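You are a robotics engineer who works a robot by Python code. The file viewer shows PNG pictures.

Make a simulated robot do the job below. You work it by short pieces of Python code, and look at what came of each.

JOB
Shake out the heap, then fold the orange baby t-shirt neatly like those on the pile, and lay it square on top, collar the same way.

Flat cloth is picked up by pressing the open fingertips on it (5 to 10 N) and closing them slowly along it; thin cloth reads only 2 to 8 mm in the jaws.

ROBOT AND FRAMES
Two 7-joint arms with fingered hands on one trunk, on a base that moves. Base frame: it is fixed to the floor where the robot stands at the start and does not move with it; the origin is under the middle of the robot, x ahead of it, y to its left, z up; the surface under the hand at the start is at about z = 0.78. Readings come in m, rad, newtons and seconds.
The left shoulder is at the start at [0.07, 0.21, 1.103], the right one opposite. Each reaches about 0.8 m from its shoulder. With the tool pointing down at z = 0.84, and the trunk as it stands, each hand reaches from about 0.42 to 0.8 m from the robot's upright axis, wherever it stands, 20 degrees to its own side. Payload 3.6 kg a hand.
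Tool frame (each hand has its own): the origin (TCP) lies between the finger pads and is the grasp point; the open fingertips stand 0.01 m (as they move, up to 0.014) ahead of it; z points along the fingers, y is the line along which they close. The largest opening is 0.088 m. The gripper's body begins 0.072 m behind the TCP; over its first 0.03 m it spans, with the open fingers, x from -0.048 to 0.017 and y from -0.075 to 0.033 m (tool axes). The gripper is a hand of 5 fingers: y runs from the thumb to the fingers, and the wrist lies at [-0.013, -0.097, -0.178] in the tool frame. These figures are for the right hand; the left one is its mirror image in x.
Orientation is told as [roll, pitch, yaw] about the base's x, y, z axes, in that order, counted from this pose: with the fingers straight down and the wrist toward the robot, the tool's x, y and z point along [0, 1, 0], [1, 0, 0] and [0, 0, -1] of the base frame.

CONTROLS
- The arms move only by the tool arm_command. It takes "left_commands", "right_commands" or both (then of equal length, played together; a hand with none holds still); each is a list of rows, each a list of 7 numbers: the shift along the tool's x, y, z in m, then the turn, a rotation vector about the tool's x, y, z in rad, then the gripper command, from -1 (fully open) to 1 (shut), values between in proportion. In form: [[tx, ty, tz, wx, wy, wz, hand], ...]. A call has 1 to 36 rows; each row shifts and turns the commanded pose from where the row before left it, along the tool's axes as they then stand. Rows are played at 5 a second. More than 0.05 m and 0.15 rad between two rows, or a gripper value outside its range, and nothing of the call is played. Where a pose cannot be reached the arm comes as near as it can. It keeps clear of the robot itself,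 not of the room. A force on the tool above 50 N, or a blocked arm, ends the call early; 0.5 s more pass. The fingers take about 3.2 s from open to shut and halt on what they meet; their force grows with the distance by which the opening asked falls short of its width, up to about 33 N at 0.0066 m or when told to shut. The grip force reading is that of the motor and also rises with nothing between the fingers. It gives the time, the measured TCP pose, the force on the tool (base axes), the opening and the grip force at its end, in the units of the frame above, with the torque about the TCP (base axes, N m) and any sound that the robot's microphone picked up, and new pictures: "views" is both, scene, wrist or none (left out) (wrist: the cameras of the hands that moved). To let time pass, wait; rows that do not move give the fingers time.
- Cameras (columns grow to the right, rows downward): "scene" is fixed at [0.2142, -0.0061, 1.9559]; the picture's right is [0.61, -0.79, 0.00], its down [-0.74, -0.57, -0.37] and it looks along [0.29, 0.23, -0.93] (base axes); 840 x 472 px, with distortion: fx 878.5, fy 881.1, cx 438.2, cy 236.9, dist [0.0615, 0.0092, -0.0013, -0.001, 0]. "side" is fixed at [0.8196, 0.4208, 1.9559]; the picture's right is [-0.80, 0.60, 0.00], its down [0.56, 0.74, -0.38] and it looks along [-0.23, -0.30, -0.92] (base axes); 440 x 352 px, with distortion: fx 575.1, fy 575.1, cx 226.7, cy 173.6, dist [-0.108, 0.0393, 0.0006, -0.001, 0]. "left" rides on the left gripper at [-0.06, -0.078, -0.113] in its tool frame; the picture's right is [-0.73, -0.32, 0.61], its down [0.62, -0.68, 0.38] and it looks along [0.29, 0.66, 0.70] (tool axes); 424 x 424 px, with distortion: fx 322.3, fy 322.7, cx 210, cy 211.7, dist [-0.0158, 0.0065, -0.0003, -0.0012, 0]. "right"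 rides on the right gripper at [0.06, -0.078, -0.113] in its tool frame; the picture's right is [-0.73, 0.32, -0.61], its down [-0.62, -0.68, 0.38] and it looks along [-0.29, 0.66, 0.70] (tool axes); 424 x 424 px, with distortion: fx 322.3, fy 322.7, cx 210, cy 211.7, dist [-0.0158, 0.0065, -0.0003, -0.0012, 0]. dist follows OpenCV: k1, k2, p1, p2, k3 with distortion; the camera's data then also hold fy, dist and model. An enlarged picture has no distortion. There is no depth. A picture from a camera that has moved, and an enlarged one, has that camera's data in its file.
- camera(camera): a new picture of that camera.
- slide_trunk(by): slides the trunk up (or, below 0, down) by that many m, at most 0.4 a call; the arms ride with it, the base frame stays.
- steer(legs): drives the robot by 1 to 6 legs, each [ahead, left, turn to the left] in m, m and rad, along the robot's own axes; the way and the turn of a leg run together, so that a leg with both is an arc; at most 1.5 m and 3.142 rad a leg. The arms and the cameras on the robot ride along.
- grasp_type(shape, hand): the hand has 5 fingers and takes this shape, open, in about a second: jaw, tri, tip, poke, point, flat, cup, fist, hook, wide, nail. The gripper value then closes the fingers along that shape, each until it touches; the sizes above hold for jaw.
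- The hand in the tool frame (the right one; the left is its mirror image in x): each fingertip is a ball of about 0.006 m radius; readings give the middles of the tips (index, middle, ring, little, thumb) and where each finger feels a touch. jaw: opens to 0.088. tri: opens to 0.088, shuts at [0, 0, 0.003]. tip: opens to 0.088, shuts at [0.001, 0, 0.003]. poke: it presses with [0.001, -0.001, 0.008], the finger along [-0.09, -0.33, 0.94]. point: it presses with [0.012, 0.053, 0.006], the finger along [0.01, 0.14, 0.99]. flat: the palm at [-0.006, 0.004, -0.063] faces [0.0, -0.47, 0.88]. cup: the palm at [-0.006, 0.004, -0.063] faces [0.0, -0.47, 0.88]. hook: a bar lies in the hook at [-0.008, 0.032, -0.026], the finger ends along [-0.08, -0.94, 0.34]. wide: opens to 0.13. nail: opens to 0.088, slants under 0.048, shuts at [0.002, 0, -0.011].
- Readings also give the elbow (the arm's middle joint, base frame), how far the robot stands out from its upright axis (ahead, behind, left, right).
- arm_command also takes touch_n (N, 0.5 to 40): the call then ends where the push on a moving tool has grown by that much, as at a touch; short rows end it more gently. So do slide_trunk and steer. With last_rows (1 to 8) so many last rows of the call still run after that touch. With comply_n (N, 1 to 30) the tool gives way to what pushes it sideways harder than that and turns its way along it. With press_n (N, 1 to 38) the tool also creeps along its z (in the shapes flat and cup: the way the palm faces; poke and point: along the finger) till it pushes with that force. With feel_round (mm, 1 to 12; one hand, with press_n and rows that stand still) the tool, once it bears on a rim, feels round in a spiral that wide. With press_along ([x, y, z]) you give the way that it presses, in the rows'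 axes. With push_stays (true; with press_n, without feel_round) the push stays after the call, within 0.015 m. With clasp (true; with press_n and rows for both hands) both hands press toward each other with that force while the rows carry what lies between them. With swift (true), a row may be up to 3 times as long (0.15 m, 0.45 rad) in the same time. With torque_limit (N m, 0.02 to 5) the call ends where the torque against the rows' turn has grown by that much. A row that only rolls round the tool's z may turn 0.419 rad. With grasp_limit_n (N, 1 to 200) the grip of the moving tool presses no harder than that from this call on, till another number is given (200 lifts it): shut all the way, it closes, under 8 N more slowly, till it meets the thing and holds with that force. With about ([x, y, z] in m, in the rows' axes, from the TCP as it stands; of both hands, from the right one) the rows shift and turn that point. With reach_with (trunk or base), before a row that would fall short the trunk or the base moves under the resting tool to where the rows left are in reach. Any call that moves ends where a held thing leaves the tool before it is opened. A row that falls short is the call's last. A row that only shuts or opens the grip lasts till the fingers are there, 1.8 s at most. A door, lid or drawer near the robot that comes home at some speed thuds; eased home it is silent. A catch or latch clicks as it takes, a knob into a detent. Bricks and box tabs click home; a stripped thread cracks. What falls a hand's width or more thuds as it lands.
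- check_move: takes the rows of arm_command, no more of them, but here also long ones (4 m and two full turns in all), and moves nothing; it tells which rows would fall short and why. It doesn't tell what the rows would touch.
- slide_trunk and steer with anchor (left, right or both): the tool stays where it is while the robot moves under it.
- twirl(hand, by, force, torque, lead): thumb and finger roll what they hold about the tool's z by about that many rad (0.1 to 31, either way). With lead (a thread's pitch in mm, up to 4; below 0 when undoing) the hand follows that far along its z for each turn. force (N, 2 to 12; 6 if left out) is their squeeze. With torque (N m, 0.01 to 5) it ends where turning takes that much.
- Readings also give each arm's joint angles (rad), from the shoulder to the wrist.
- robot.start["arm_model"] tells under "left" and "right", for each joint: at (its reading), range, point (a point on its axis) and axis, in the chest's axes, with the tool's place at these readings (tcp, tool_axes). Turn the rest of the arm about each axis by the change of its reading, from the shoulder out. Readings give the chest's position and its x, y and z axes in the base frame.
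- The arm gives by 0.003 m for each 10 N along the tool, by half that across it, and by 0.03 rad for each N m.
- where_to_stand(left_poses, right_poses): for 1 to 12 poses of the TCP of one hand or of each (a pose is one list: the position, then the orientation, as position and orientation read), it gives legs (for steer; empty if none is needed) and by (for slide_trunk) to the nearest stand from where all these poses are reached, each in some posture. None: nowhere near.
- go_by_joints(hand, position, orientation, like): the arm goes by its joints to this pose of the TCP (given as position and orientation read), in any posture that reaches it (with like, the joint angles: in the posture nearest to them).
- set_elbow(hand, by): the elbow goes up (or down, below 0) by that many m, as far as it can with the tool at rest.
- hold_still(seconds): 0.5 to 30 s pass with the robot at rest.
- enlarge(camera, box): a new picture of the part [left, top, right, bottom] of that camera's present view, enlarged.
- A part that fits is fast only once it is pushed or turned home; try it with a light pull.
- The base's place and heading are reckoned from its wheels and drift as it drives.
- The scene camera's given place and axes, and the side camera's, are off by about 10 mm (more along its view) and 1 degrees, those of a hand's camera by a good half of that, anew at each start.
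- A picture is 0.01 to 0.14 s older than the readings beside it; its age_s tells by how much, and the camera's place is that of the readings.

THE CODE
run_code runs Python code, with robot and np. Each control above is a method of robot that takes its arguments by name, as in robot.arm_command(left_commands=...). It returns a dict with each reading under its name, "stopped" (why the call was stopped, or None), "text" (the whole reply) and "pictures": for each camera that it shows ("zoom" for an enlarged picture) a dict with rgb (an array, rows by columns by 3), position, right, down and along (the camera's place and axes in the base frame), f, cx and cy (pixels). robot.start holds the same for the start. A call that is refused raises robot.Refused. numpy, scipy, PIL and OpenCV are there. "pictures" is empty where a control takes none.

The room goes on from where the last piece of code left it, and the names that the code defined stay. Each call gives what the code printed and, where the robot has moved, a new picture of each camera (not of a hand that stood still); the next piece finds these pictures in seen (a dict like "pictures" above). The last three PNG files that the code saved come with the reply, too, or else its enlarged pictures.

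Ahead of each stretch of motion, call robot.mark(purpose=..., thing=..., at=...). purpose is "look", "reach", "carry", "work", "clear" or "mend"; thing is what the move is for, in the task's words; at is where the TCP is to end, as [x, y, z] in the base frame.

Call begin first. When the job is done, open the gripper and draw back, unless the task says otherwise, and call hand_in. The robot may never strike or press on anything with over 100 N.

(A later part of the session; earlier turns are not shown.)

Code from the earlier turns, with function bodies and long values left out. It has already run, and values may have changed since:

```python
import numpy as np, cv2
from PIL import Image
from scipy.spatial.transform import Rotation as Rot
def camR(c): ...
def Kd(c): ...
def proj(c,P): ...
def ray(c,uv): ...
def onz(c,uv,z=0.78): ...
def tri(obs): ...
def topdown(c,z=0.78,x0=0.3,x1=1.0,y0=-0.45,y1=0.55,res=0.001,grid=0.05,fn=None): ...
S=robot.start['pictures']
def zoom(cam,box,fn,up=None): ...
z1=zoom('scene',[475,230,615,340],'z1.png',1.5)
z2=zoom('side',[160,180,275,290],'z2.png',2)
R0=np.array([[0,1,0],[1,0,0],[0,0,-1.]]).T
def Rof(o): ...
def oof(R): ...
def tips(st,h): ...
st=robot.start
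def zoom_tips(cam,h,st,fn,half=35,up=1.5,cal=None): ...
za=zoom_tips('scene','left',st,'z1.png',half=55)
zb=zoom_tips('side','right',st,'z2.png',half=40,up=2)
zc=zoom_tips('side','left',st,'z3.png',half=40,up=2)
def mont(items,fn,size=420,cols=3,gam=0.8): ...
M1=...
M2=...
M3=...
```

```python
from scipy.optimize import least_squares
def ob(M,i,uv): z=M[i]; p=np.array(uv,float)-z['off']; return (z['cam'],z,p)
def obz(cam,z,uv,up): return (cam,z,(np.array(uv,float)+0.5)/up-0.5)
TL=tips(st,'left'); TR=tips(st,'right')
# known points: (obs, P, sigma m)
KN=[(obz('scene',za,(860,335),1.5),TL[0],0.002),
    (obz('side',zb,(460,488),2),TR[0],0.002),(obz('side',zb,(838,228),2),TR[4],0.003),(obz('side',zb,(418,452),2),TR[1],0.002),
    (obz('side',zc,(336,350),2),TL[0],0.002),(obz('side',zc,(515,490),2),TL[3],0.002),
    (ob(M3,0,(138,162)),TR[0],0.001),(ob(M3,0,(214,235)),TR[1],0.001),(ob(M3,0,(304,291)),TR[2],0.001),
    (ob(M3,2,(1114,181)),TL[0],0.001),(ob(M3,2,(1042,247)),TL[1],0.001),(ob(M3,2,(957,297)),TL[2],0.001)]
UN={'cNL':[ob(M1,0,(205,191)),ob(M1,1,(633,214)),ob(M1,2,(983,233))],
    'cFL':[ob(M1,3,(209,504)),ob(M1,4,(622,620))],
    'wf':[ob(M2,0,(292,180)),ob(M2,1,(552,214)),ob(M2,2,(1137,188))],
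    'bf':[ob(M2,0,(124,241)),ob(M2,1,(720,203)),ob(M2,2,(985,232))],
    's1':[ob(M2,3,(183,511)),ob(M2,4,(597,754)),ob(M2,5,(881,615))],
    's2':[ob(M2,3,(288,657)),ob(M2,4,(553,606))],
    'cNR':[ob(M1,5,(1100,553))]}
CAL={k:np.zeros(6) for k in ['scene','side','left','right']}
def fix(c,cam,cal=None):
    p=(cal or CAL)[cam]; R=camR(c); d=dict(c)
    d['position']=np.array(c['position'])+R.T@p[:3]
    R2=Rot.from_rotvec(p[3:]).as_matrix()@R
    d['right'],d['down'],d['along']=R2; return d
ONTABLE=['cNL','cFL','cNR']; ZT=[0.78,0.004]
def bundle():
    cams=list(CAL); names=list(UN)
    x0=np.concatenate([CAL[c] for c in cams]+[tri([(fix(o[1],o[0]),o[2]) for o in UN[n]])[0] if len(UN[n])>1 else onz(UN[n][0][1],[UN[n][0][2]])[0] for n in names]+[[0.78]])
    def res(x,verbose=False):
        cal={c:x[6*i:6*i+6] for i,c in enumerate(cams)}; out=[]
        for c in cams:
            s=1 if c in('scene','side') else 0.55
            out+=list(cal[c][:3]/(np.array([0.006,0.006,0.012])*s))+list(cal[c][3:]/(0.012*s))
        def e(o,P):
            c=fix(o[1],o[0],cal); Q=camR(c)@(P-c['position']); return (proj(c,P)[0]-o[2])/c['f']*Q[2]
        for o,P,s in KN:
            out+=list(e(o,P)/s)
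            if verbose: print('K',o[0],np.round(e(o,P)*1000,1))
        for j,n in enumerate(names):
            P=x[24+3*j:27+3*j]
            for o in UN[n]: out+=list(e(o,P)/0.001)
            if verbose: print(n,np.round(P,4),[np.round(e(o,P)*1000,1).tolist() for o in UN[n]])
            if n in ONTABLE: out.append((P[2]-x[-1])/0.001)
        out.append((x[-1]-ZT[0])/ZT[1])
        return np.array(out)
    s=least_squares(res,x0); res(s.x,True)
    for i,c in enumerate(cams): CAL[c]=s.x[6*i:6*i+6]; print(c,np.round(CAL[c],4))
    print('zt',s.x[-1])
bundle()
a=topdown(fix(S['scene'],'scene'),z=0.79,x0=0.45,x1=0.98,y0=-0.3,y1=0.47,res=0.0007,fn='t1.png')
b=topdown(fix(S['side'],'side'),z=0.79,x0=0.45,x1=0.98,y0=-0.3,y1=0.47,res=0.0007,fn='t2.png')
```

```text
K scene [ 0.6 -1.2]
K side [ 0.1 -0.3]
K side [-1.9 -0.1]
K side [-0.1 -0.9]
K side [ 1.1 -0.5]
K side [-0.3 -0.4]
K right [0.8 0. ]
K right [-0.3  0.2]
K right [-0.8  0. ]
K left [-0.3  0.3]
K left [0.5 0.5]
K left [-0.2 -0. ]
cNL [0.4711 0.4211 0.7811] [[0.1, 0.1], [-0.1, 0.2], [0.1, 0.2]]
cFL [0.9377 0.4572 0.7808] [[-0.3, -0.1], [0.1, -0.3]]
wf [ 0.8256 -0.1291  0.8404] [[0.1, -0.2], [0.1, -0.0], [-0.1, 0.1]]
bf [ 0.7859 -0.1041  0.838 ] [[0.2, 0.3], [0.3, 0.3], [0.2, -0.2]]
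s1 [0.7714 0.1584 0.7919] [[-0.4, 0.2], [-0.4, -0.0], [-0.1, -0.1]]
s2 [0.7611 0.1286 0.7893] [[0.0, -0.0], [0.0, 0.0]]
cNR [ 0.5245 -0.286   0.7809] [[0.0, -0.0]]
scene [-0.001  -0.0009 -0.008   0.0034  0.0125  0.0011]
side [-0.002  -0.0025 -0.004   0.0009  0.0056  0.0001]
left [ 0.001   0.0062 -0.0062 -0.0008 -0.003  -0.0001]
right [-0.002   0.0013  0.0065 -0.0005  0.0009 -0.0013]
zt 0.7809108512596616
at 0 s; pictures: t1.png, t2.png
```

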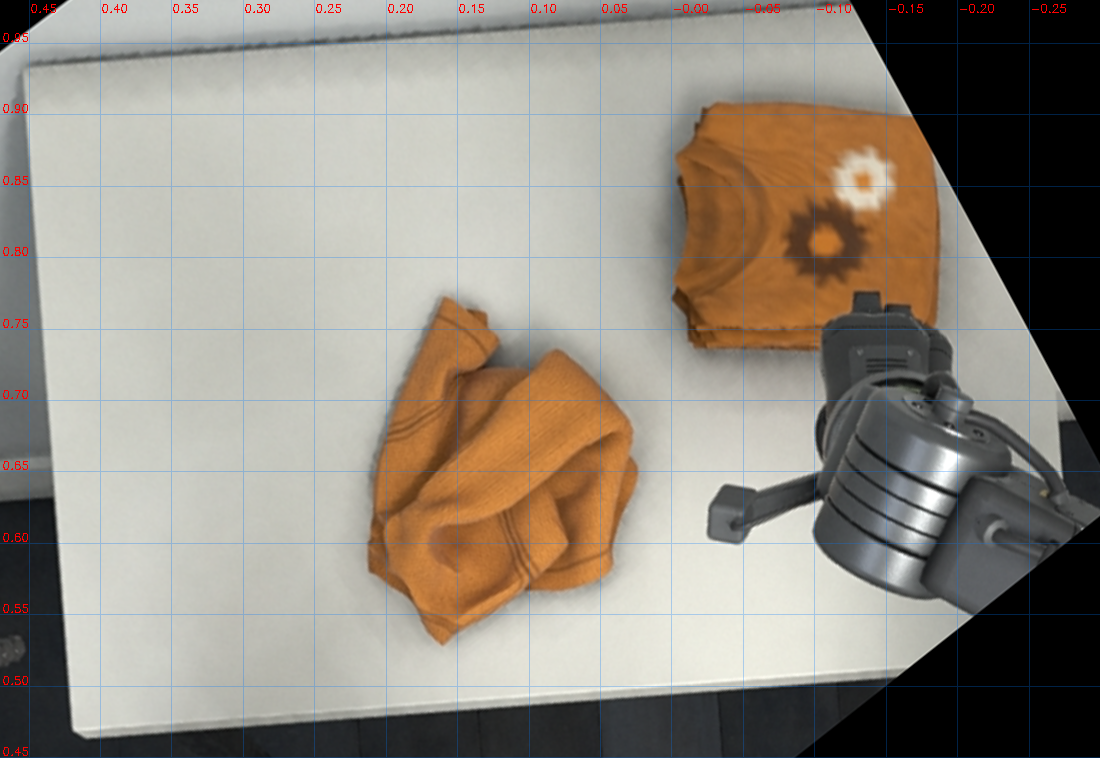

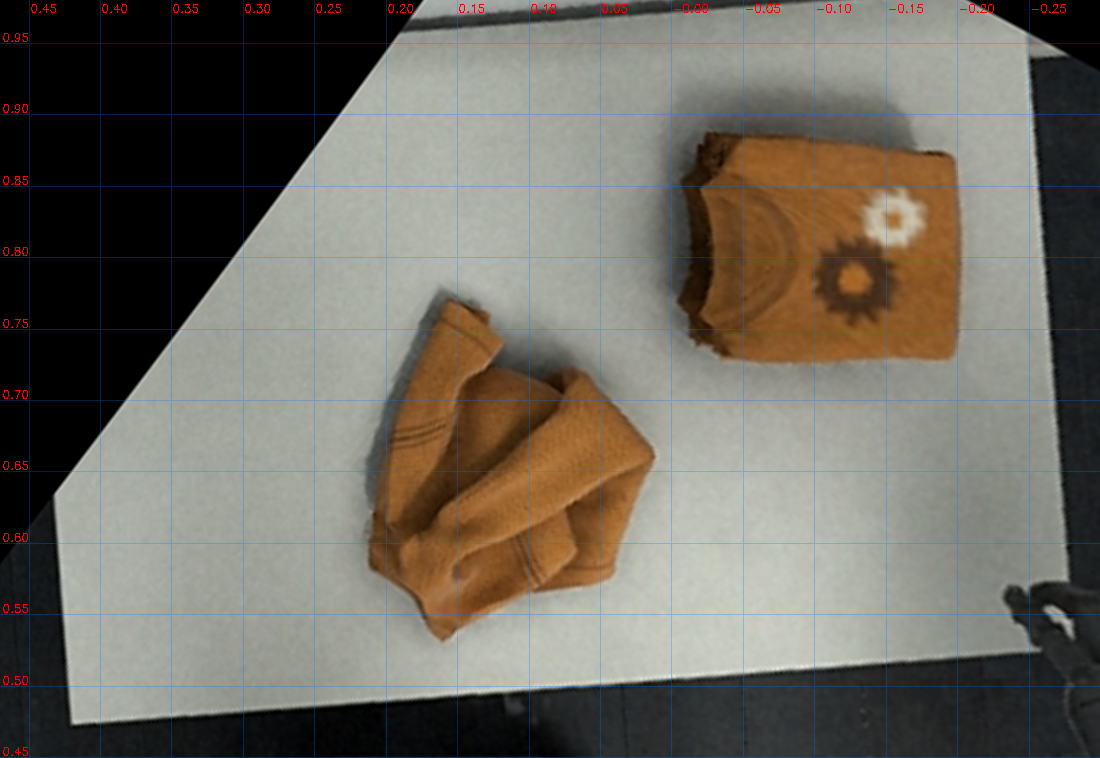

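```python
def u(uv,up): return (np.array(uv,float)+0.5)/up-0.5
c1=fix(z1,'scene'); c2=fix(z2,'side')
for n,a,b in [('collarB',(292,534),(747,235)),('collarA',(248,215),(721,445)),('armB top',(660,545),(530,152)),('sleeveB fold',(826,520),(428,131)),('peak',(385,125),(625,415)),('big fold',(1210,360),(185,120)),('hem',(900,670),(428,52))]:
    print(n,tri([(c1,u(a,1.5)),(c2,u(b,2))]))
def hmap(ca,cb,x0,x1,y0,y1,res=0.001,zs=np.arange(0.779,0.86,0.001),w=11):
    best=None;sc=[]
    for z in zs:
        A=topdown(ca,z,x0,x1,y0,y1,res,0).astype(np.float32).mean(2); B=topdown(cb,z,x0,x1,y0,y1,res,0).astype(np.float32).mean(2)
        A=cv2.GaussianBlur(A,(0,0),0.7);B=cv2.GaussianBlur(B,(0,0),0.7)
        f=lambda I:cv2.GaussianBlur(I,(0,0),w/2.5)
        ma,mb=f(A),f(B); n=(f(A*B)-ma*mb)/np.sqrt((f(A*A)-ma*ma+1)*(f(B*B)-mb*mb+1)); sc.append(n)
    sc=np.array(sc); sc=np.array([cv2.GaussianBlur(s,(0,0),2) for s in sc]); return zs[sc.argmax(0)],sc.max(0)
zs_=fix(robot.enlarge(camera='scene',box=[470,170,650,345])['pictures']['zoom'],'scene')
zd_=fix(robot.enlarge(camera='side',box=[155,175,280,295])['pictures']['zoom'],'side')
H,Q=hmap(zs_,zd_,0.5,0.8,-0.02,0.25)
import matplotlib; matplotlib.use('Agg'); import matplotlib.pyplot as plt
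fig,ax=plt.subplots(1,2,figsize=(14,7.5))
ax[0].imshow(topdown(zd_,0.795,0.5,0.8,-0.02,0.25,0.0004,0),extent=[0.25,-0.02,0.5,0.8])
m=ax[1].imshow(np.where(Q>0.5,H,np.nan),extent=[0.25,-0.02,0.5,0.8],cmap='turbo'); plt.colorbar(m); plt.tight_layout(); plt.savefig('h.png',dpi=90)
```

```text
collarB (array([0.52932075, 0.1606386 , 0.785271  ]), [np.float64(0.0004), np.float64(0.0004)])
collarA (array([0.58156672, 0.21210859, 0.78526349]), [np.float64(0.0), np.float64(0.0)])
armB top (array([0.57230281, 0.09589182, 0.79604955]), [np.float64(0.0004), np.float64(0.0004)])
sleeveB fold (array([0.59649103, 0.07083731, 0.80181945]), [np.float64(0.0004), np.float64(0.0004)])
peak (array([0.60613961, 0.19333488, 0.81981339]), [np.float64(0.0017), np.float64(0.0017)])
big fold (array([0.66420506, 0.02662968, 0.82918724]), [np.float64(0.0009), np.float64(0.0009)])
hem (array([0.5795987 , 0.04277356, 0.79402712]), [np.float64(0.0027), np.float64(0.0027)])
Traceback (most recent call last):
  File "code7", line 17, in <module>
    import matplotlib; matplotlib.use('Agg'); import matplotlib.pyplot as plt
    ^^^^^^^^^^^^^^^^^
ModuleNotFoundError: No module named 'matplotlib'
at 0 s; pictures: 029_zoom.png, 030_zoom.png
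```

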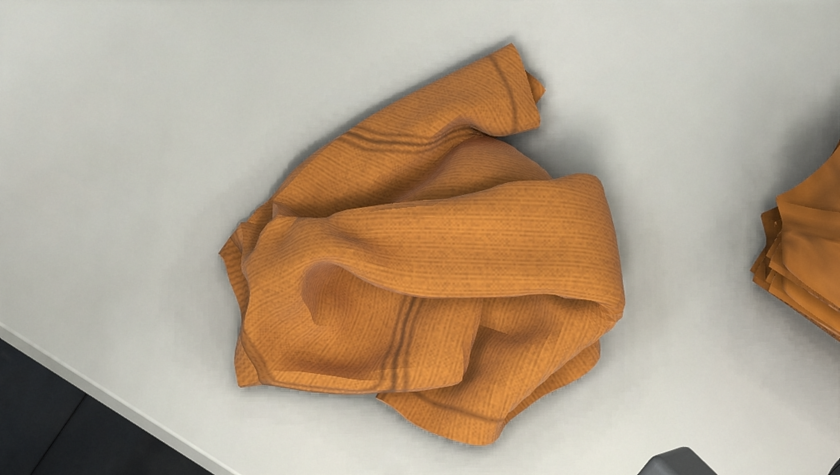

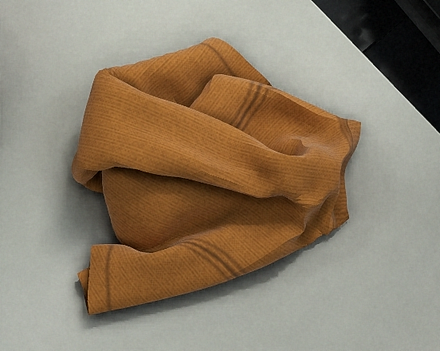

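```python
def showh(ca,cb,x0,x1,y0,y1,fn,zv=0.795,zmax=0.85,k=2,thr=0.45,res=0.001):
    H,Q=hmap(ca,cb,x0,x1,y0,y1,res=res,zs=np.arange(0.779,zmax+0.01,0.001))
    A=topdown(cb,zv,x0,x1,y0,y1,res/k,0.05)
    C=cv2.applyColorMap(np.clip((H-0.78)/(zmax-0.78)*255,0,255).astype(np.uint8),cv2.COLORMAP_TURBO)[...,::-1].copy(); C[Q<thr]=255
    C=cv2.resize(C,(A.shape[1],A.shape[0]),interpolation=cv2.INTER_NEAREST)
    stp=int(round(0.02/res))
    for i in range(stp//2,H.shape[0],stp):
        for j in range(stp//2,H.shape[1],stp):
            if Q[i,j]>thr: cv2.putText(C,'%d'%round((H[i,j]-0.781)*1000),(j*k-8,i*k+4),0,0.4,(0,0,0),1)
    Image.fromarray(np.hstack([A,C])).save(fn); return H,Q
H,Q=showh(zs_,zd_,0.5,0.8,-0.02,0.26,'h.png')
z=zoom('left',[300,0,424,130],'z1.png',2)
```

```text
at 0 s; pictures: h.png, z1.png
```

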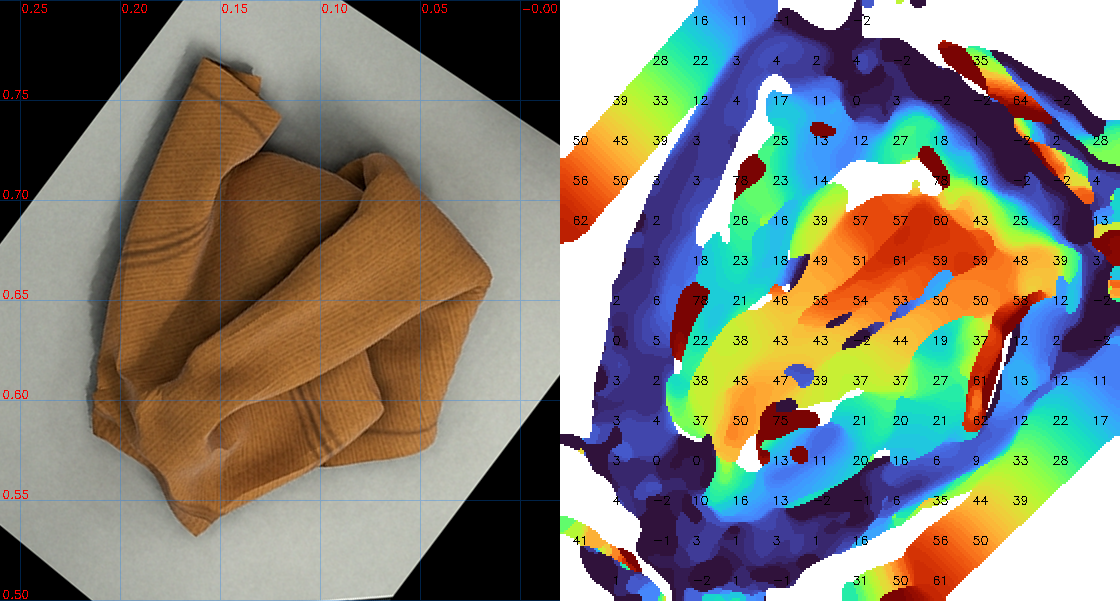

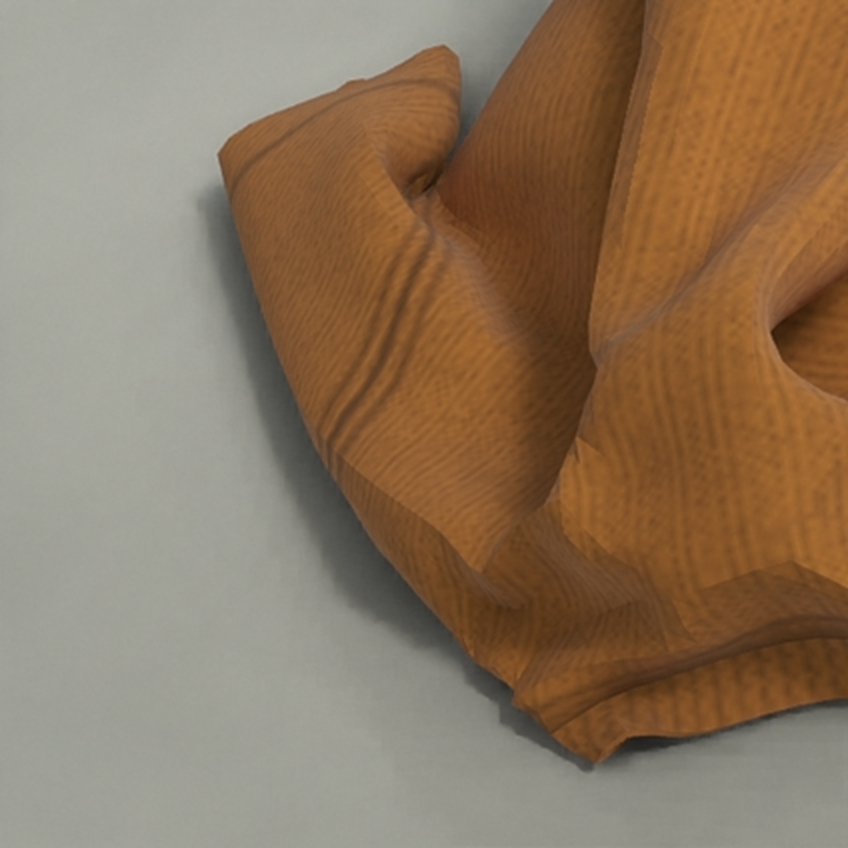

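```python
AM=robot.start['arm_model']
def rod(a,t):
    K=np.array([[0,-a[2],a[1]],[a[2],0,-a[0]],[-a[1],a[0],0]]); return np.eye(3)+np.sin(t)*K+(1-np.cos(t))*K@K
for h in AM:
    m=AM[h]; m['A']=np.array(m['axis']); m['A']/=np.linalg.norm(m['A'],axis=1,keepdims=True); m['P']=np.array(m['point']); m['rg']=np.array(m['range'])
def fk(h,q):
    m=AM[h]; R=np.eye(3); t=np.zeros(3); pts=[];axs=[]
    for i in range(7):
        pts.append(R@m['P'][i]+t); axs.append(R@m['A'][i])
        Ri=rod(m['A'][i],q[i]-m['at'][i]); ti=m['P'][i]-Ri@m['P'][i]
        t=R@ti+t; R=R@Ri
    return R@np.array(m['tcp'])+t, R@np.array(m['tool_axes']).T, np.array(pts), np.array(axs)
def ik(h,p,R,q0,margin=0.1,it=80):
    m=AM[h]; lo=m['rg'][:,0]+margin; hi=m['rg'][:,1]-margin; q=np.clip(np.array(q0,float),lo,hi)
    for _ in range(it):
        pp,RR,pts,axs=fk(h,q); e=np.r_[p-pp,0.3*Rot.from_matrix(R@RR.T).as_rotvec()]
        if np.linalg.norm(e)<5e-4: break
        J=np.vstack([np.cross(axs,pp-pts).T,0.3*axs.T]); w=np.ones(7)
        for k in range(3):
            Jw=J*w; dq=w*(Jw.T@np.linalg.solve(Jw@Jw.T+1e-3*np.eye(6),e))
            bad=((q>=hi-1e-6)&(dq>0))|((q<=lo+1e-6)&(dq<0))
            if not bad.any(): break
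            w[bad]=0
        dq*=min(1,0.3/max(1e-9,np.abs(dq).max())); q=np.clip(q+dq,lo,hi)
    return q,np.linalg.norm(e)
def tochest(p,R,base):
    bx,by,bh,cz=base; Rb=Rot.from_euler('z',bh).as_matrix()
    return Rb.T@(np.array(p)-[bx,by,cz]),Rb.T@R
d2r=np.radians
def Ry(yaw,pitch=0,roll=0): return Rof([d2r(roll),d2r(pitch),d2r(yaw)])
def chain(h,poses,base,q0=None):
    q=np.array(AM[h]['at'] if q0 is None else q0); out=[]
    for p,R in poses:
        q,e=ik(h,*tochest(p,R,base),q); out.append((round(e,3),np.round(q,2)))
    return out
PL=[([0.655,0.185,0.79],Ry(-80)),([0.82,0.3,1.2],Ry(-70,-20)),([0.82,0.35,1.1],Ry(-75)),([0.81,0.05,0.8],Ry(-80)),([0.82,0.38,0.79],Ry(0)),([0.57,0.38,0.79],Ry(0)),([0.76,0.04,0.79],Ry(-90)),([0.76,0.38,0.81],Ry(-90)),([0.64,0.37,0.79],Ry(-15)),([0.735,-0.02,0.86],Ry(-15))]
PR=[([0.563,0.128,0.79],Ry(45)),([0.62,0.3,1.2],Ry(-45,-20)),([0.62,0.35,1.1],Ry(-55)),([0.61,0.05,0.8],Ry(-60)),([0.88,0.1,0.79],Ry(0)),([0.52,0.1,0.79],Ry(0)),([0.64,0.04,0.79],Ry(80)),([0.64,0.38,0.81],Ry(80)),([0.64,0.22,0.79],Ry(15)),([0.735,-0.17,0.86],Ry(15))]
for base in [(0,0,0,1.1),(0.12,0.15,0,1.1),(0.12,0.15,0,1.25),(0.17,0.2,0,1.25),(0.17,0.2,-0.25,1.25),(0.17,0.2,0,1.35),(0.17,0.25,-0.3,1.35)]:
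    print(base); print('  L',[float(a[0]) for a in chain('left',PL,base)]); print('  R',[float(a[0]) for a in chain('right',PR,base)])
```

```text
(0, 0, 0, 1.1)
  L [0.135, 0.176, 0.188, 0.287, 0.189, 0.01, 0.269, 0.212, 0.051, 0.25]
  R [0.0, 0.22, 0.239, 0.031, 0.173, 0.0, 0.002, 0.2, 0.05, 0.0]
(0.12, 0.15, 0, 1.1)
  L [0.12, 0.084, 0.093, 0.284, 0.137, 0.07, 0.273, 0.119, 0.049, 0.307]
  R [0.0, 0.104, 0.113, 0.0, 0.024, 0.0, 0.0, 0.0, 0.0, 0.0]
(0.12, 0.15, 0, 1.25)
  L [0.223, 0.07, 0.099, 0.362, 0.221, 0.117, 0.355, 0.202, 0.133, 0.34]
  R [0.0, 0.097, 0.1, 0.0, 0.071, 0.197, 0.0, 0.029, 0.0, 0.0]
(0.17, 0.2, 0, 1.25)
  L [0.231, 0.044, 0.072, 0.367, 0.209, 0.13, 0.362, 0.183, 0.137, 0.362]
  R [0.0, 0.065, 0.064, 0.0, 0.02, 0.24, 0.0, 0.0, 0.0, 0.0]
(0.17, 0.2, -0.25, 1.25)
  L [0.16, 0.0, 0.0, 0.278, 0.147, 0.111, 0.277, 0.133, 0.098, 0.303]
  R [0.0, 0.099, 0.115, 0.0, 0.067, 0.213, 0.0, 0.034, 0.0, 0.0]
(0.17, 0.2, 0, 1.35)
  L [0.311, 0.065, 0.104, 0.431, 0.289, 0.221, 0.429, 0.263, 0.23, 0.43]
  R [0.0, 0.076, 0.067, 0.0, 0.074, 0.0, 0.0, 0.015, 0.088, 0.0]
(0.17, 0.25, -0.3, 1.35)
  L [0.261, 0.0, 0.015, 0.36, 0.236, 0.0, 0.072, 0.0, 0.139, 0.038]
  R [0.0, 0.091, 0.099, 0.0, 0.119, 0.139, 0.005, 0.083, 0.0, 0.012]
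at 0 s; pictures: none, as the robot has not moved
```

```python
rng=np.random.default_rng(0)
def ikall(h,p,R,base,n=12,margin=0.12):
    pc,Rc=tochest(p,R,base); rg=AM[h]['rg']; sols=[];best=9
    for k in range(n):
        q,e=ik(h,pc,Rc,rng.uniform(rg[:,0],rg[:,1]),margin,it=60); best=min(best,e)
        if e<0.002: sols.append(q)
    return best,sols
for base in [(0.15,0.17,0,1.2),(0.2,0.2,-0.2,1.25)]:
    print(base)
    for h,PP in (('left',PL),('right',PR)):
        for p,R in PP:
            b,s=ikall(h,p,R,base); print(' ',h,p,np.round(np.degrees(oof(R))),round(b,3),len(s),[np.round(x,1).tolist() for x in s[:3]])
def rows_between(p0,R0_,p1,R1,g):
    return list(R0_.T@(np.array(p1)-p0))+list(Rot.from_matrix(R0_.T@R1).as_rotvec())+[g]
def pose(st,h): return np.array(st[h+'_position'],float),Rof(st[h+'_orientation'])
r=robot.check_move(left_commands=[rows_between(*pose(st,'left'),[0.655,0.185,0.84],Ry(-80),0)]); print(r['text'])
```

```text
(0.15, 0.17, 0, 1.2)
  left [0.655, 0.185, 0.79] [  0.   0. -80.] 0.0 2 [[0.6, 0.2, -0.7, 1.4, -2.2, 1.3, 2.3], [1.1, 0.5, -1.6, 1.4, 1.6, -0.7, -0.7]]
  left [0.82, 0.3, 1.2] [  0. -20. -70.] 0.0 3 [[1.8, 0.5, -1.4, 0.7, 2.3, -1.3, -1.0], [1.7, 0.4, -1.3, 0.7, 2.2, -1.3, -1.0], [2.1, 0.3, -2.4, 0.7, 0.2, 1.2, 1.8]]
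  left [0.82, 0.35, 1.1] [  0.   0. -75.] 0.006 0 []
  left [0.81, 0.05, 0.8] [  0.   0. -80.] 0.061 0 []
  left [0.82, 0.38, 0.79] [0. 0. 0.] 0.0 8 [[1.5, 0.3, -2.4, 1.0, 1.2, -0.3, 1.2], [1.5, -0.3, 2.4, 1.0, 1.9, 0.4, 1.9], [1.5, 0.3, -2.4, 1.0, -1.9, 0.3, -1.9]]
  left [0.57, 0.38, 0.79] [0. 0. 0.] 0.0 4 [[-0.2, 0.1, -0.0, 2.1, 0.1, -1.3, 0.1], [-0.2, 0.1, 0.0, 2.1, 0.0, -1.3, 0.0], [1.5, 0.9, -2.4, 2.1, 0.2, -1.0, 1.9]]
  left [0.76, 0.04, 0.79] [  0.   0. -90.] 0.041 0 []
  left [0.76, 0.38, 0.81] [  0.   0. -90.] 0.001 7 [[1.2, 0.3, -1.6, 0.3, -0.9, 1.3, 1.3], [1.2, 0.3, -1.5, 0.3, -0.9, 1.3, 1.3], [1.2, 0.3, -1.6, 0.3, 2.3, -1.3, -1.8]]
  left [0.64, 0.37, 0.79] [  0.   0. -15.] 0.0 6 [[1.3, 0.9, -2.0, 1.9, -2.7, 0.7, -1.8], [1.2, 0.9, -1.9, 1.9, -2.7, 0.7, -1.9], [0.3, 0.8, -0.7, 1.9, 0.5, -1.0, 0.5]]
  left [0.735, -0.02, 0.86] [  0.   0. -15.] 0.008 0 []
  right [0.563, 0.128, 0.79] [ 0.  0. 45.] 0.0 5 [[0.3, 0.5, -0.8, 2.0, 0.5, -1.1, 0.2], [1.0, 0.7, -1.8, 2.0, 0.5, -0.8, 0.9], [1.3, 0.6, -2.0, 2.0, -2.7, 0.7, -2.0]]
  right [0.62, 0.3, 1.2] [  0. -20. -45.] 0.088 0 []
  right [0.62, 0.35, 1.1] [  0.   0. -55.] 0.092 0 []
  right [0.61, 0.05, 0.8] [  0.   0. -60.] 0.002 1 [[1.6, 0.1, -2.4, 1.7, 1.2, -1.3, 2.8]]
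  right [0.88, 0.1, 0.79] [0. 0. 0.] 0.022 0 []
  right [0.52, 0.1, 0.79] [0. 0. 0.] 0.0 2 [[-0.4, -0.3, -0.3, 2.2, -0.4, -1.2, 0.1], [-0.4, -0.3, -0.3, 2.2, -0.4, -1.2, 0.1]]
  right [0.64, 0.04, 0.79] [ 0.  0. 80.] 0.0 2 [[0.5, 0.5, -0.6, 1.5, -2.0, 1.3, 2.2], [0.7, 0.7, -1.0, 1.5, 1.4, -1.0, -0.9]]
  right [0.64, 0.38, 0.81] [ 0.  0. 80.] 0.0 6 [[1.4, -0.3, -2.2, 0.8, -1.0, 0.5, 2.6], [0.9, -0.2, -1.2, 0.8, -2.1, 0.9, 2.6], [0.8, -0.3, -1.0, 0.8, 0.9, -1.0, -0.6]]
  right [0.64, 0.22, 0.79] [ 0.  0. 15.] 0.0 6 [[1.1, 0.2, -1.8, 1.6, 0.4, -1.1, 1.4], [0.2, -0.3, -0.4, 1.6, -0.3, -1.2, 0.2], [1.6, -0.1, -2.4, 1.6, -2.5, 0.8, -1.1]]
  right [0.735, -0.17, 0.86] [ 0.  0. 15.] 0.0 7 [[1.7, -0.1, 2.4, 1.5, 2.1, 0.9, 1.2], [0.4, 0.5, -0.1, 1.5, -2.4, 1.3, 2.9], [1.2, 1.1, -1.5, 1.5, -1.9, 0.6, -2.9]]
(0.2, 0.2, -0.2, 1.25)
  left [0.655, 0.185, 0.79] [  0.   0. -80.] 0.0 8 [[0.8, 0.7, -1.4, 1.6, -2.0, 0.7, 2.8], [0.3, 0.4, -0.6, 1.6, 0.9, -1.1, -0.7], [0.2, 0.2, -0.3, 1.6, 0.7, -1.3, -0.9]]
  left [0.82, 0.3, 1.2] [  0. -20. -70.] 0.0 6 [[1.4, 1.0, -1.1, 1.5, 2.0, -1.1, -0.6], [1.2, 0.9, -0.8, 1.5, 1.8, -1.2, -0.6], [-1.0, 2.2, 0.9, 1.5, 2.7, -0.8, -1.0]]
  left [0.82, 0.35, 1.1] [  0.   0. -75.] 0.0 4 [[1.4, 0.9, -1.2, 1.4, 1.8, -1.3, -0.7], [1.4, 0.9, -1.2, 1.4, -1.3, 1.3, 2.4], [2.1, 0.8, -2.4, 1.4, -0.6, 0.9, 2.1]]
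  left [0.81, 0.05, 0.8] [  0.   0. -80.] 0.015 0 []
  left [0.82, 0.38, 0.79] [0. 0. 0.] 0.0 7 [[1.3, 0.8, -2.1, 1.4, -2.6, 0.6, -1.5], [0.3, 0.5, -0.4, 1.4, 0.3, -1.0, 0.5], [0.9, 0.8, -1.4, 1.4, -2.7, 0.8, -1.9]]
  left [0.57, 0.38, 0.79] [0. 0. 0.] 0.0 5 [[-0.5, -0.3, 0.3, 2.2, 0.0, -1.0, -0.2], [1.0, 1.1, -2.1, 2.2, -0.1, -1.2, 2.0], [-0.5, -0.2, 0.3, 2.2, 0.0, -1.0, -0.2]]
  left [0.76, 0.04, 0.79] [  0.   0. -90.] 0.0 7 [[1.0, -0.1, -1.4, 0.3, 1.9, -0.8, -1.3], [1.1, -0.1, -2.0, 0.3, 2.6, -0.8, -1.4], [1.0, -0.2, -0.9, 0.3, 1.4, -0.9, -1.3]]
  left [0.76, 0.38, 0.81] [  0.   0. -90.] 0.0 3 [[0.6, 0.7, -0.7, 1.1, -1.5, 1.2, 1.7], [0.9, 0.9, -1.4, 1.1, 2.1, -0.9, -1.5], [1.5, -0.0, 2.4, 1.1, 1.7, 1.3, 0.5]]
  left [0.64, 0.37, 0.79] [  0.   0. -15.] 0.0 3 [[1.4, 1.0, -2.4, 2.0, -0.1, -0.8, 2.0], [-0.3, 0.4, -0.1, 2.0, 0.2, -1.0, 0.2], [1.2, 1.1, -2.2, 2.0, -0.0, -0.8, 1.8]]
  left [0.735, -0.02, 0.86] [  0.   0. -15.] 0.0 4 [[1.3, -0.1, -2.0, 1.1, 0.8, -1.0, 1.5], [1.5, -0.2, -2.3, 1.1, 1.1, -0.8, 1.7], [1.1, -0.1, -1.5, 1.1, -2.7, 1.1, -1.9]]
  right [0.563, 0.128, 0.79] [ 0.  0. 45.] 0.0 8 [[0.1, 0.4, -0.8, 1.9, 0.4, -1.0, -0.1], [0.3, 0.5, -1.0, 1.9, 0.5, -1.0, 0.1], [0.5, 0.6, -1.3, 1.9, -2.7, 0.9, -2.9]]
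  right [0.62, 0.3, 1.2] [  0. -20. -45.] 0.095 0 []
  right [0.62, 0.35, 1.1] [  0.   0. -55.] 0.107 0 []
  right [0.61, 0.05, 0.8] [  0.   0. -60.] 0.004 0 []
  right [0.88, 0.1, 0.79] [0. 0. 0.] 0.032 0 []
  right [0.52, 0.1, 0.79] [0. 0. 0.] 0.0 6 [[0.1, 0.5, -1.1, 2.0, -0.2, -1.3, 1.0], [1.3, 0.2, -2.4, 2.0, 0.2, -1.3, 2.3], [0.1, 0.5, -1.1, 2.0, -0.2, -1.3, 1.0]]
  right [0.64, 0.04, 0.79] [ 0.  0. 80.] 0.0 6 [[0.6, 0.5, -1.0, 1.4, -1.8, 1.0, 2.1], [1.3, 0.5, -2.1, 1.4, -0.9, 0.5, 1.9], [1.4, 0.4, -2.3, 1.4, 2.6, -0.4, -1.5]]
  right [0.64, 0.38, 0.81] [ 0.  0. 80.] 0.009 0 []
  right [0.64, 0.22, 0.79] [ 0.  0. 15.] 0.0 5 [[0.4, 0.0, -1.0, 1.5, -0.1, -1.1, 0.6], [0.2, -0.1, -0.9, 1.5, -0.1, -1.1, 0.5], [1.2, -0.0, -2.2, 1.5, -2.7, 0.9, -1.4]]
  right [0.735, -0.17, 0.86] [ 0.  0. 15.] 0.0 7 [[1.6, -0.2, 2.4, 1.3, 2.1, 0.9, 1.1], [0.5, 0.2, 0.0, 1.3, 0.5, -1.3, -0.6], [1.6, -0.2, 2.4, 1.3, 2.1, 0.9, 1.1]]
left hand would fall short: row 1 (row 1: joint 1, 5 at its end (1 is at the shoulder); short by 0.075 m and 0.297 rad; another posture of the arm reaches the last pose; with reach_with the robot looks for a place from which the rows are in reach)
left fingertips at the last pose, as now bent (base frame): [[0.658, 0.135, 0.839], [0.672, 0.137, 0.838], [0.686, 0.139, 0.841], [0.698, 0.143, 0.857], [0.646, 0.234, 0.84]]
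at 0 s; pictures: scene, side
```

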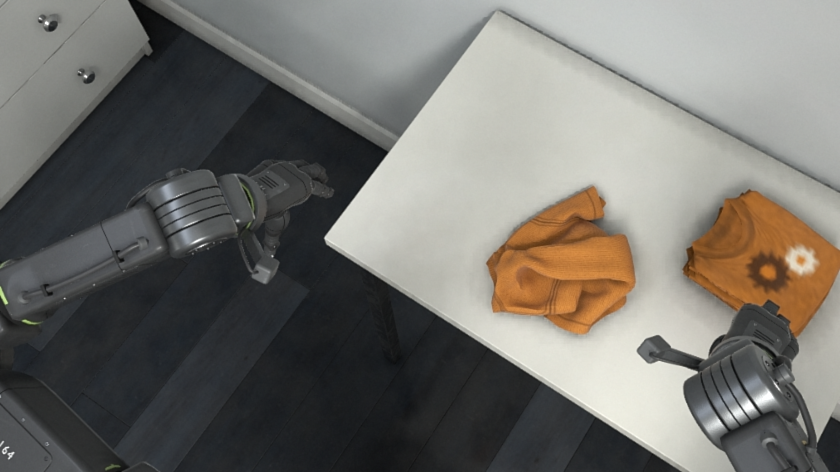

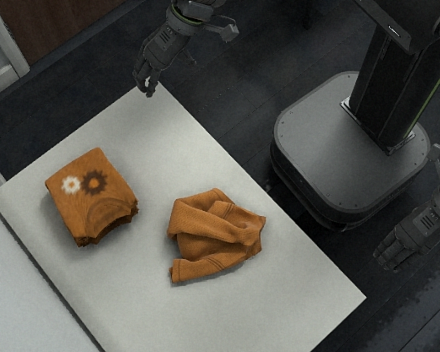

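```python
zl=zoom('left',[360,60,424,124],'z1.png',2)
zs2=zoom('scene',[472,240,552,320],'z2.png',1.5)
zsd=zoom('side',[225,200,280,260],'z3.png',2.5)
```

```text
at 0 s; pictures: z1.png, z2.png, z3.png
```

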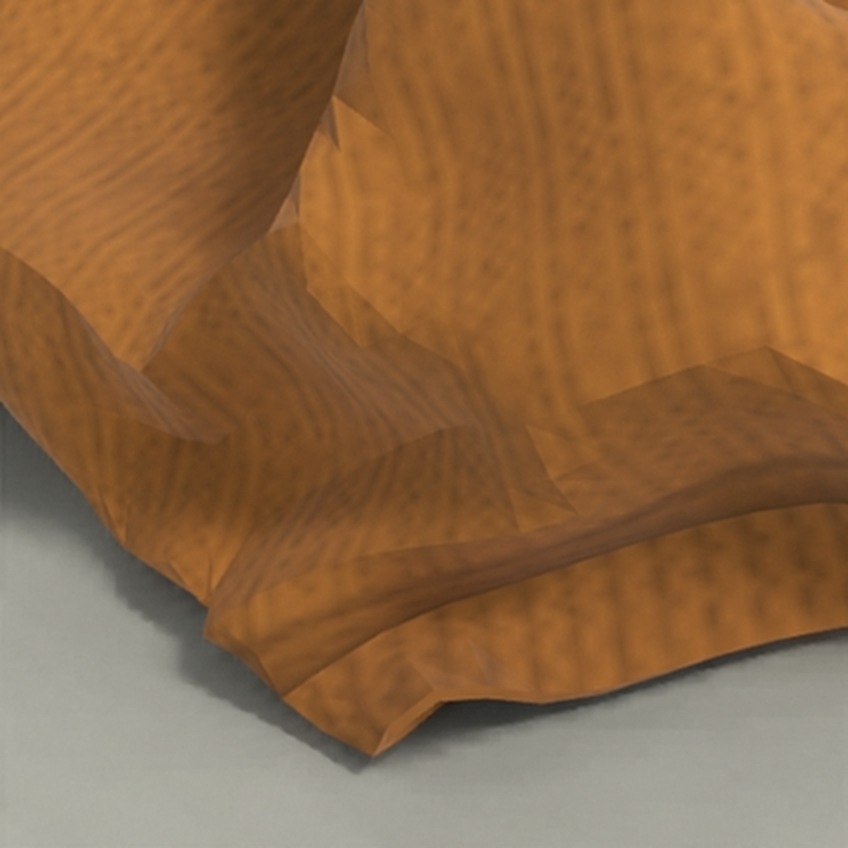

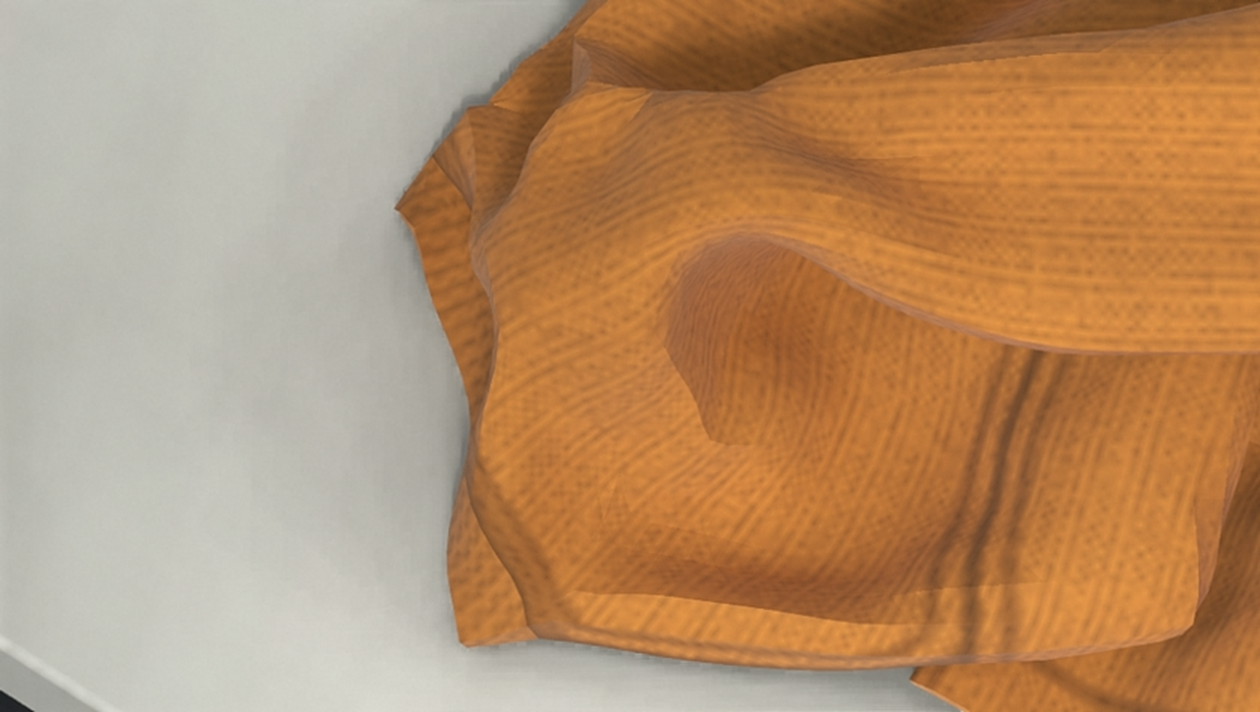

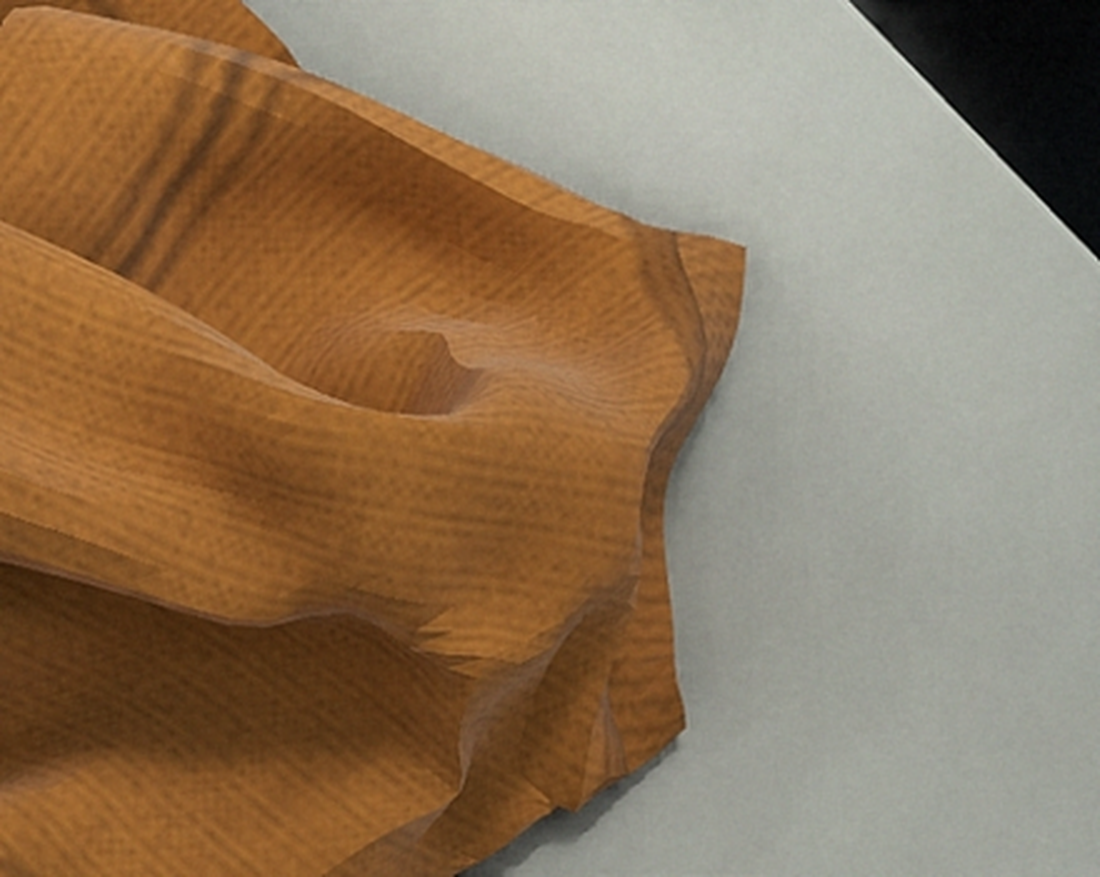

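```python
Sc={k:fix(S[k],k) for k in S}
print('leg foot',onz(Sc['scene'],[[393,360]],0.0))
for z in (0.2,0.3): print(z,onz(Sc['side'],[[272,135],[350,70],[435,165],[345,222]],z))
im=topdown(Sc['side'],z=0.25,x0=-0.35,x1=0.7,y0=-0.5,y1=0.5,res=0.0015,grid=0.1); im2=topdown(Sc['scene'],z=0.0,x0=-0.1,x1=0.95,y0=-0.2,y1=0.8,res=0.0015,grid=0.1)
Image.fromarray((255*(np.hstack([im,im2])/255.)**0.6).astype(np.uint8)).save('t1.png')
QL=[0.7,0.6,-1.1,1.7,0.9,-1.0,0.0]
def feas(h,PP,base,margin=0.12):
    out=[]
    for p,R in PP:
        pc,Rc=tochest(p,R,base); best=9
        for q0 in (QL,[1.4,0.6,-2.0,1.7,1.0,-1.0,1.2],[0.2,0.3,-0.3,1.7,0.3,-1.0,0.0],[1.3,1.0,-1.2,1.6,1.8,-1.1,-0.3]):
            q,e=ik(h,pc,Rc,q0,margin,50); best=min(best,e)
            if e<0.001: break
        out.append(int(round(best*1000)))
    return out
def mir(p,yaw,pitch,yc=0.21): return [p[0],2*yc-p[1],p[2]],Ry(-yaw,pitch)
lay=[([0.65,0.30,1.22],-20,-45),([0.52,0.30,1.17],-20,-30),([0.52,0.30,1.17],-30,-10),([0.52,0.30,1.17],-20,-50),([0.6,0.3,1.07],-20,-20),([0.72,0.3,0.94],-15,-10),([0.86,0.3,0.795],-15,0),([0.86,0.3,0.795],-15,-20)]
PL=[([0.655,0.185,0.79],Ry(-80))]+[(p,Ry(a,b)) for p,a,b in lay]+[([0.8,0.39,0.79],Ry(-65)),([0.8,0.18,0.8],Ry(-65)),([0.53,0.09,0.79],Ry(-70)),([0.53,0.28,0.79],Ry(-20,-45))]
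PR=[([0.563,0.128,0.79],Ry(33))]+[mir(p,a,b) for p,a,b in lay]
for base in [(0.05,0.2,0,1.1),(0.1,0.2,0,1.1),(0.1,0.2,0,1.2),(0.15,0.2,0,1.1),(0.15,0.2,0,1.2),(0.15,0.2,0,1.3),(0.2,0.2,0,1.2),(0.2,0.2,0,1.3)]:
    print(base,'L',feas('left',PL,base),'R',feas('right',PR,base))
```

```text
leg foot [[5.11340684e-01 3.85393617e-01 2.22044605e-16]]
0.2 [[ 0.18588962 -0.18543605  0.2       ]
 [-0.20284615 -0.2200544   0.2       ]
 [-0.18582255  0.23307825  0.2       ]
 [ 0.19160792  0.19856716  0.2       ]]
0.3 [[ 0.22194832 -0.15110894  0.3       ]
 [-0.1447078  -0.18376101  0.3       ]
 [-0.12865112  0.24363433  0.3       ]
 [ 0.22734183  0.21108343  0.3       ]]
(0.05, 0.2, 0, 1.1) L [0, 0, 0, 0, 23, 0, 0, 61, 24, 59, 67, 0, 0] R [0, 0, 0, 0, 20, 0, 0, 63, 26]
(0.1, 0.2, 0, 1.1) L [0, 0, 7, 0, 61, 0, 0, 17, 0, 18, 25, 0, 0] R [0, 0, 4, 0, 57, 0, 0, 19, 0]
(0.1, 0.2, 0, 1.2) L [0, 0, 53, 0, 96, 0, 0, 43, 14, 43, 49, 0, 0] R [0, 0, 49, 0, 92, 0, 0, 46, 16]
(0.15, 0.2, 0, 1.1) L [0, 0, 36, 0, 93, 4, 0, 0, 0, 0, 0, 0, 0] R [0, 0, 32, 0, 89, 0, 0, 0, 0]
(0.15, 0.2, 0, 1.2) L [0, 5, 90, 28, 141, 22, 0, 1, 0, 3, 9, 0, 0] R [0, 2, 85, 24, 136, 18, 0, 3, 0]
(0.15, 0.2, 0, 1.3) L [0, 16, 115, 58, 112, 7, 0, 43, 24, 43, 49, 0, 0] R [0, 12, 109, 54, 108, 2, 0, 45, 26]
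(0.2, 0.2, 0, 1.2) L [0, 48, 123, 61, 180, 66, 0, 0, 0, 0, 0, 0, 0] R [0, 44, 116, 56, 169, 61, 0, 0, 0]
(0.2, 0.2, 0, 1.3) L [0, 63, 158, 99, 137, 50, 0, 3, 0, 6, 11, 0, 0] R [0, 60, 148, 93, 132, 45, 0, 6, 0]
at 0 s; pictures: t1.png
```

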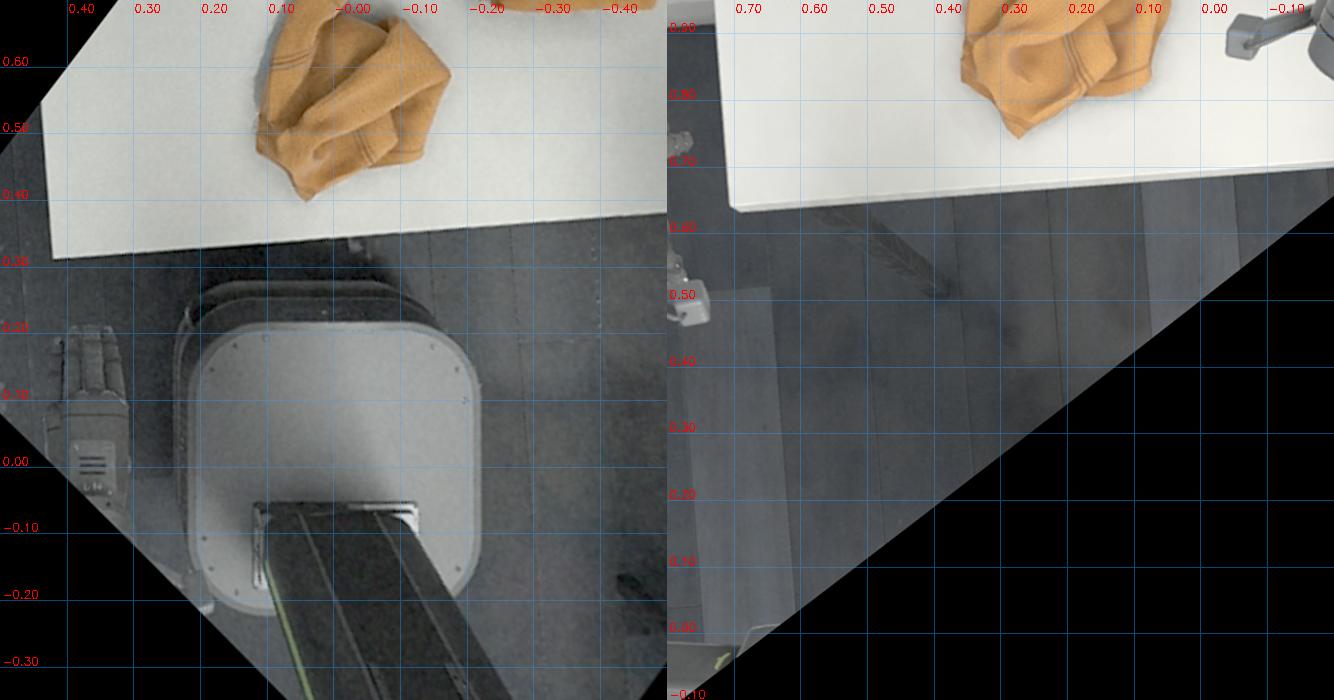

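```python
print('dresser',onz(Sc['scene'],[[150,55],[0,210]],0.05))
robot.mark(purpose='reach',thing='orange baby t-shirt',at=[0.71,0.105,1.056])
cur=robot.steer(legs=[[0.14,0.20,0.0]])
print(cur['text'])
```

```text
dresser [[0.73920858 1.35741587 0.05      ]
 [0.22050691 1.3308301  0.05      ]]
time: 2.5
left_position: [0.5611, 0.5834, 1.0013]
left_orientation: [-0.002, 0.002, 0.005]
left_ft_force: [0.1, -0.3, 0.3]
left_wrist_torque: [0.06, 0.02, 0.02]
left_width: 0.0876
left_gripper_force: 0.1
left_shape: jaw
left_fingertips: [[-0.0052, 0.0489, 0.002], [0.0092, 0.0496, 0.0036], [0.0237, 0.0512, 0.0001], [0.0361, 0.0476, -0.0158], [-0.0003, -0.0495, 0.0009]]
left_joint angles: [-0.965, 1.478, 1.279, 2.206, 1.372, -1.302, 0.571]
left_elbow: [0.212, 0.721, 1.095]
right_position: [0.7118, 0.1084, 1.0567]
right_orientation: [0.0, 0.002, 0.002]
right_ft_force: [0.2, -0.1, -0.2]
right_wrist_torque: [0.02, 0.02, 0.01]
right_width: 0.0876
right_gripper_force: 0.0
right_shape: jaw
right_fingertips: [[0.0054, 0.0487, 0.0011], [-0.0095, 0.0501, 0.004], [-0.0229, 0.0497, 0.0005], [-0.0361, 0.0484, -0.0162], [0.0, -0.0499, 0.0012]]
right_joint angles: [2.178, 0.546, -1.957, 1.712, 1.475, -1.176, 1.192]
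right_elbow: [0.444, -0.144, 1.251]
trunk travel left (down, up): [-0.638, 0.302]
robot x, y, heading: [0.1414, 0.2041, 0.004]
stands out: [0.64, 0.27, 0.58, 0.42]
chest position: [0.1419, 0.2027, 1.1025]
chest axes: [[1.0, 0.004, -0.0019], [-0.004, 1.0, -0.0006], [0.0019, 0.0006, 1.0]]
at 2 s; pictures: scene, right, left, side
```

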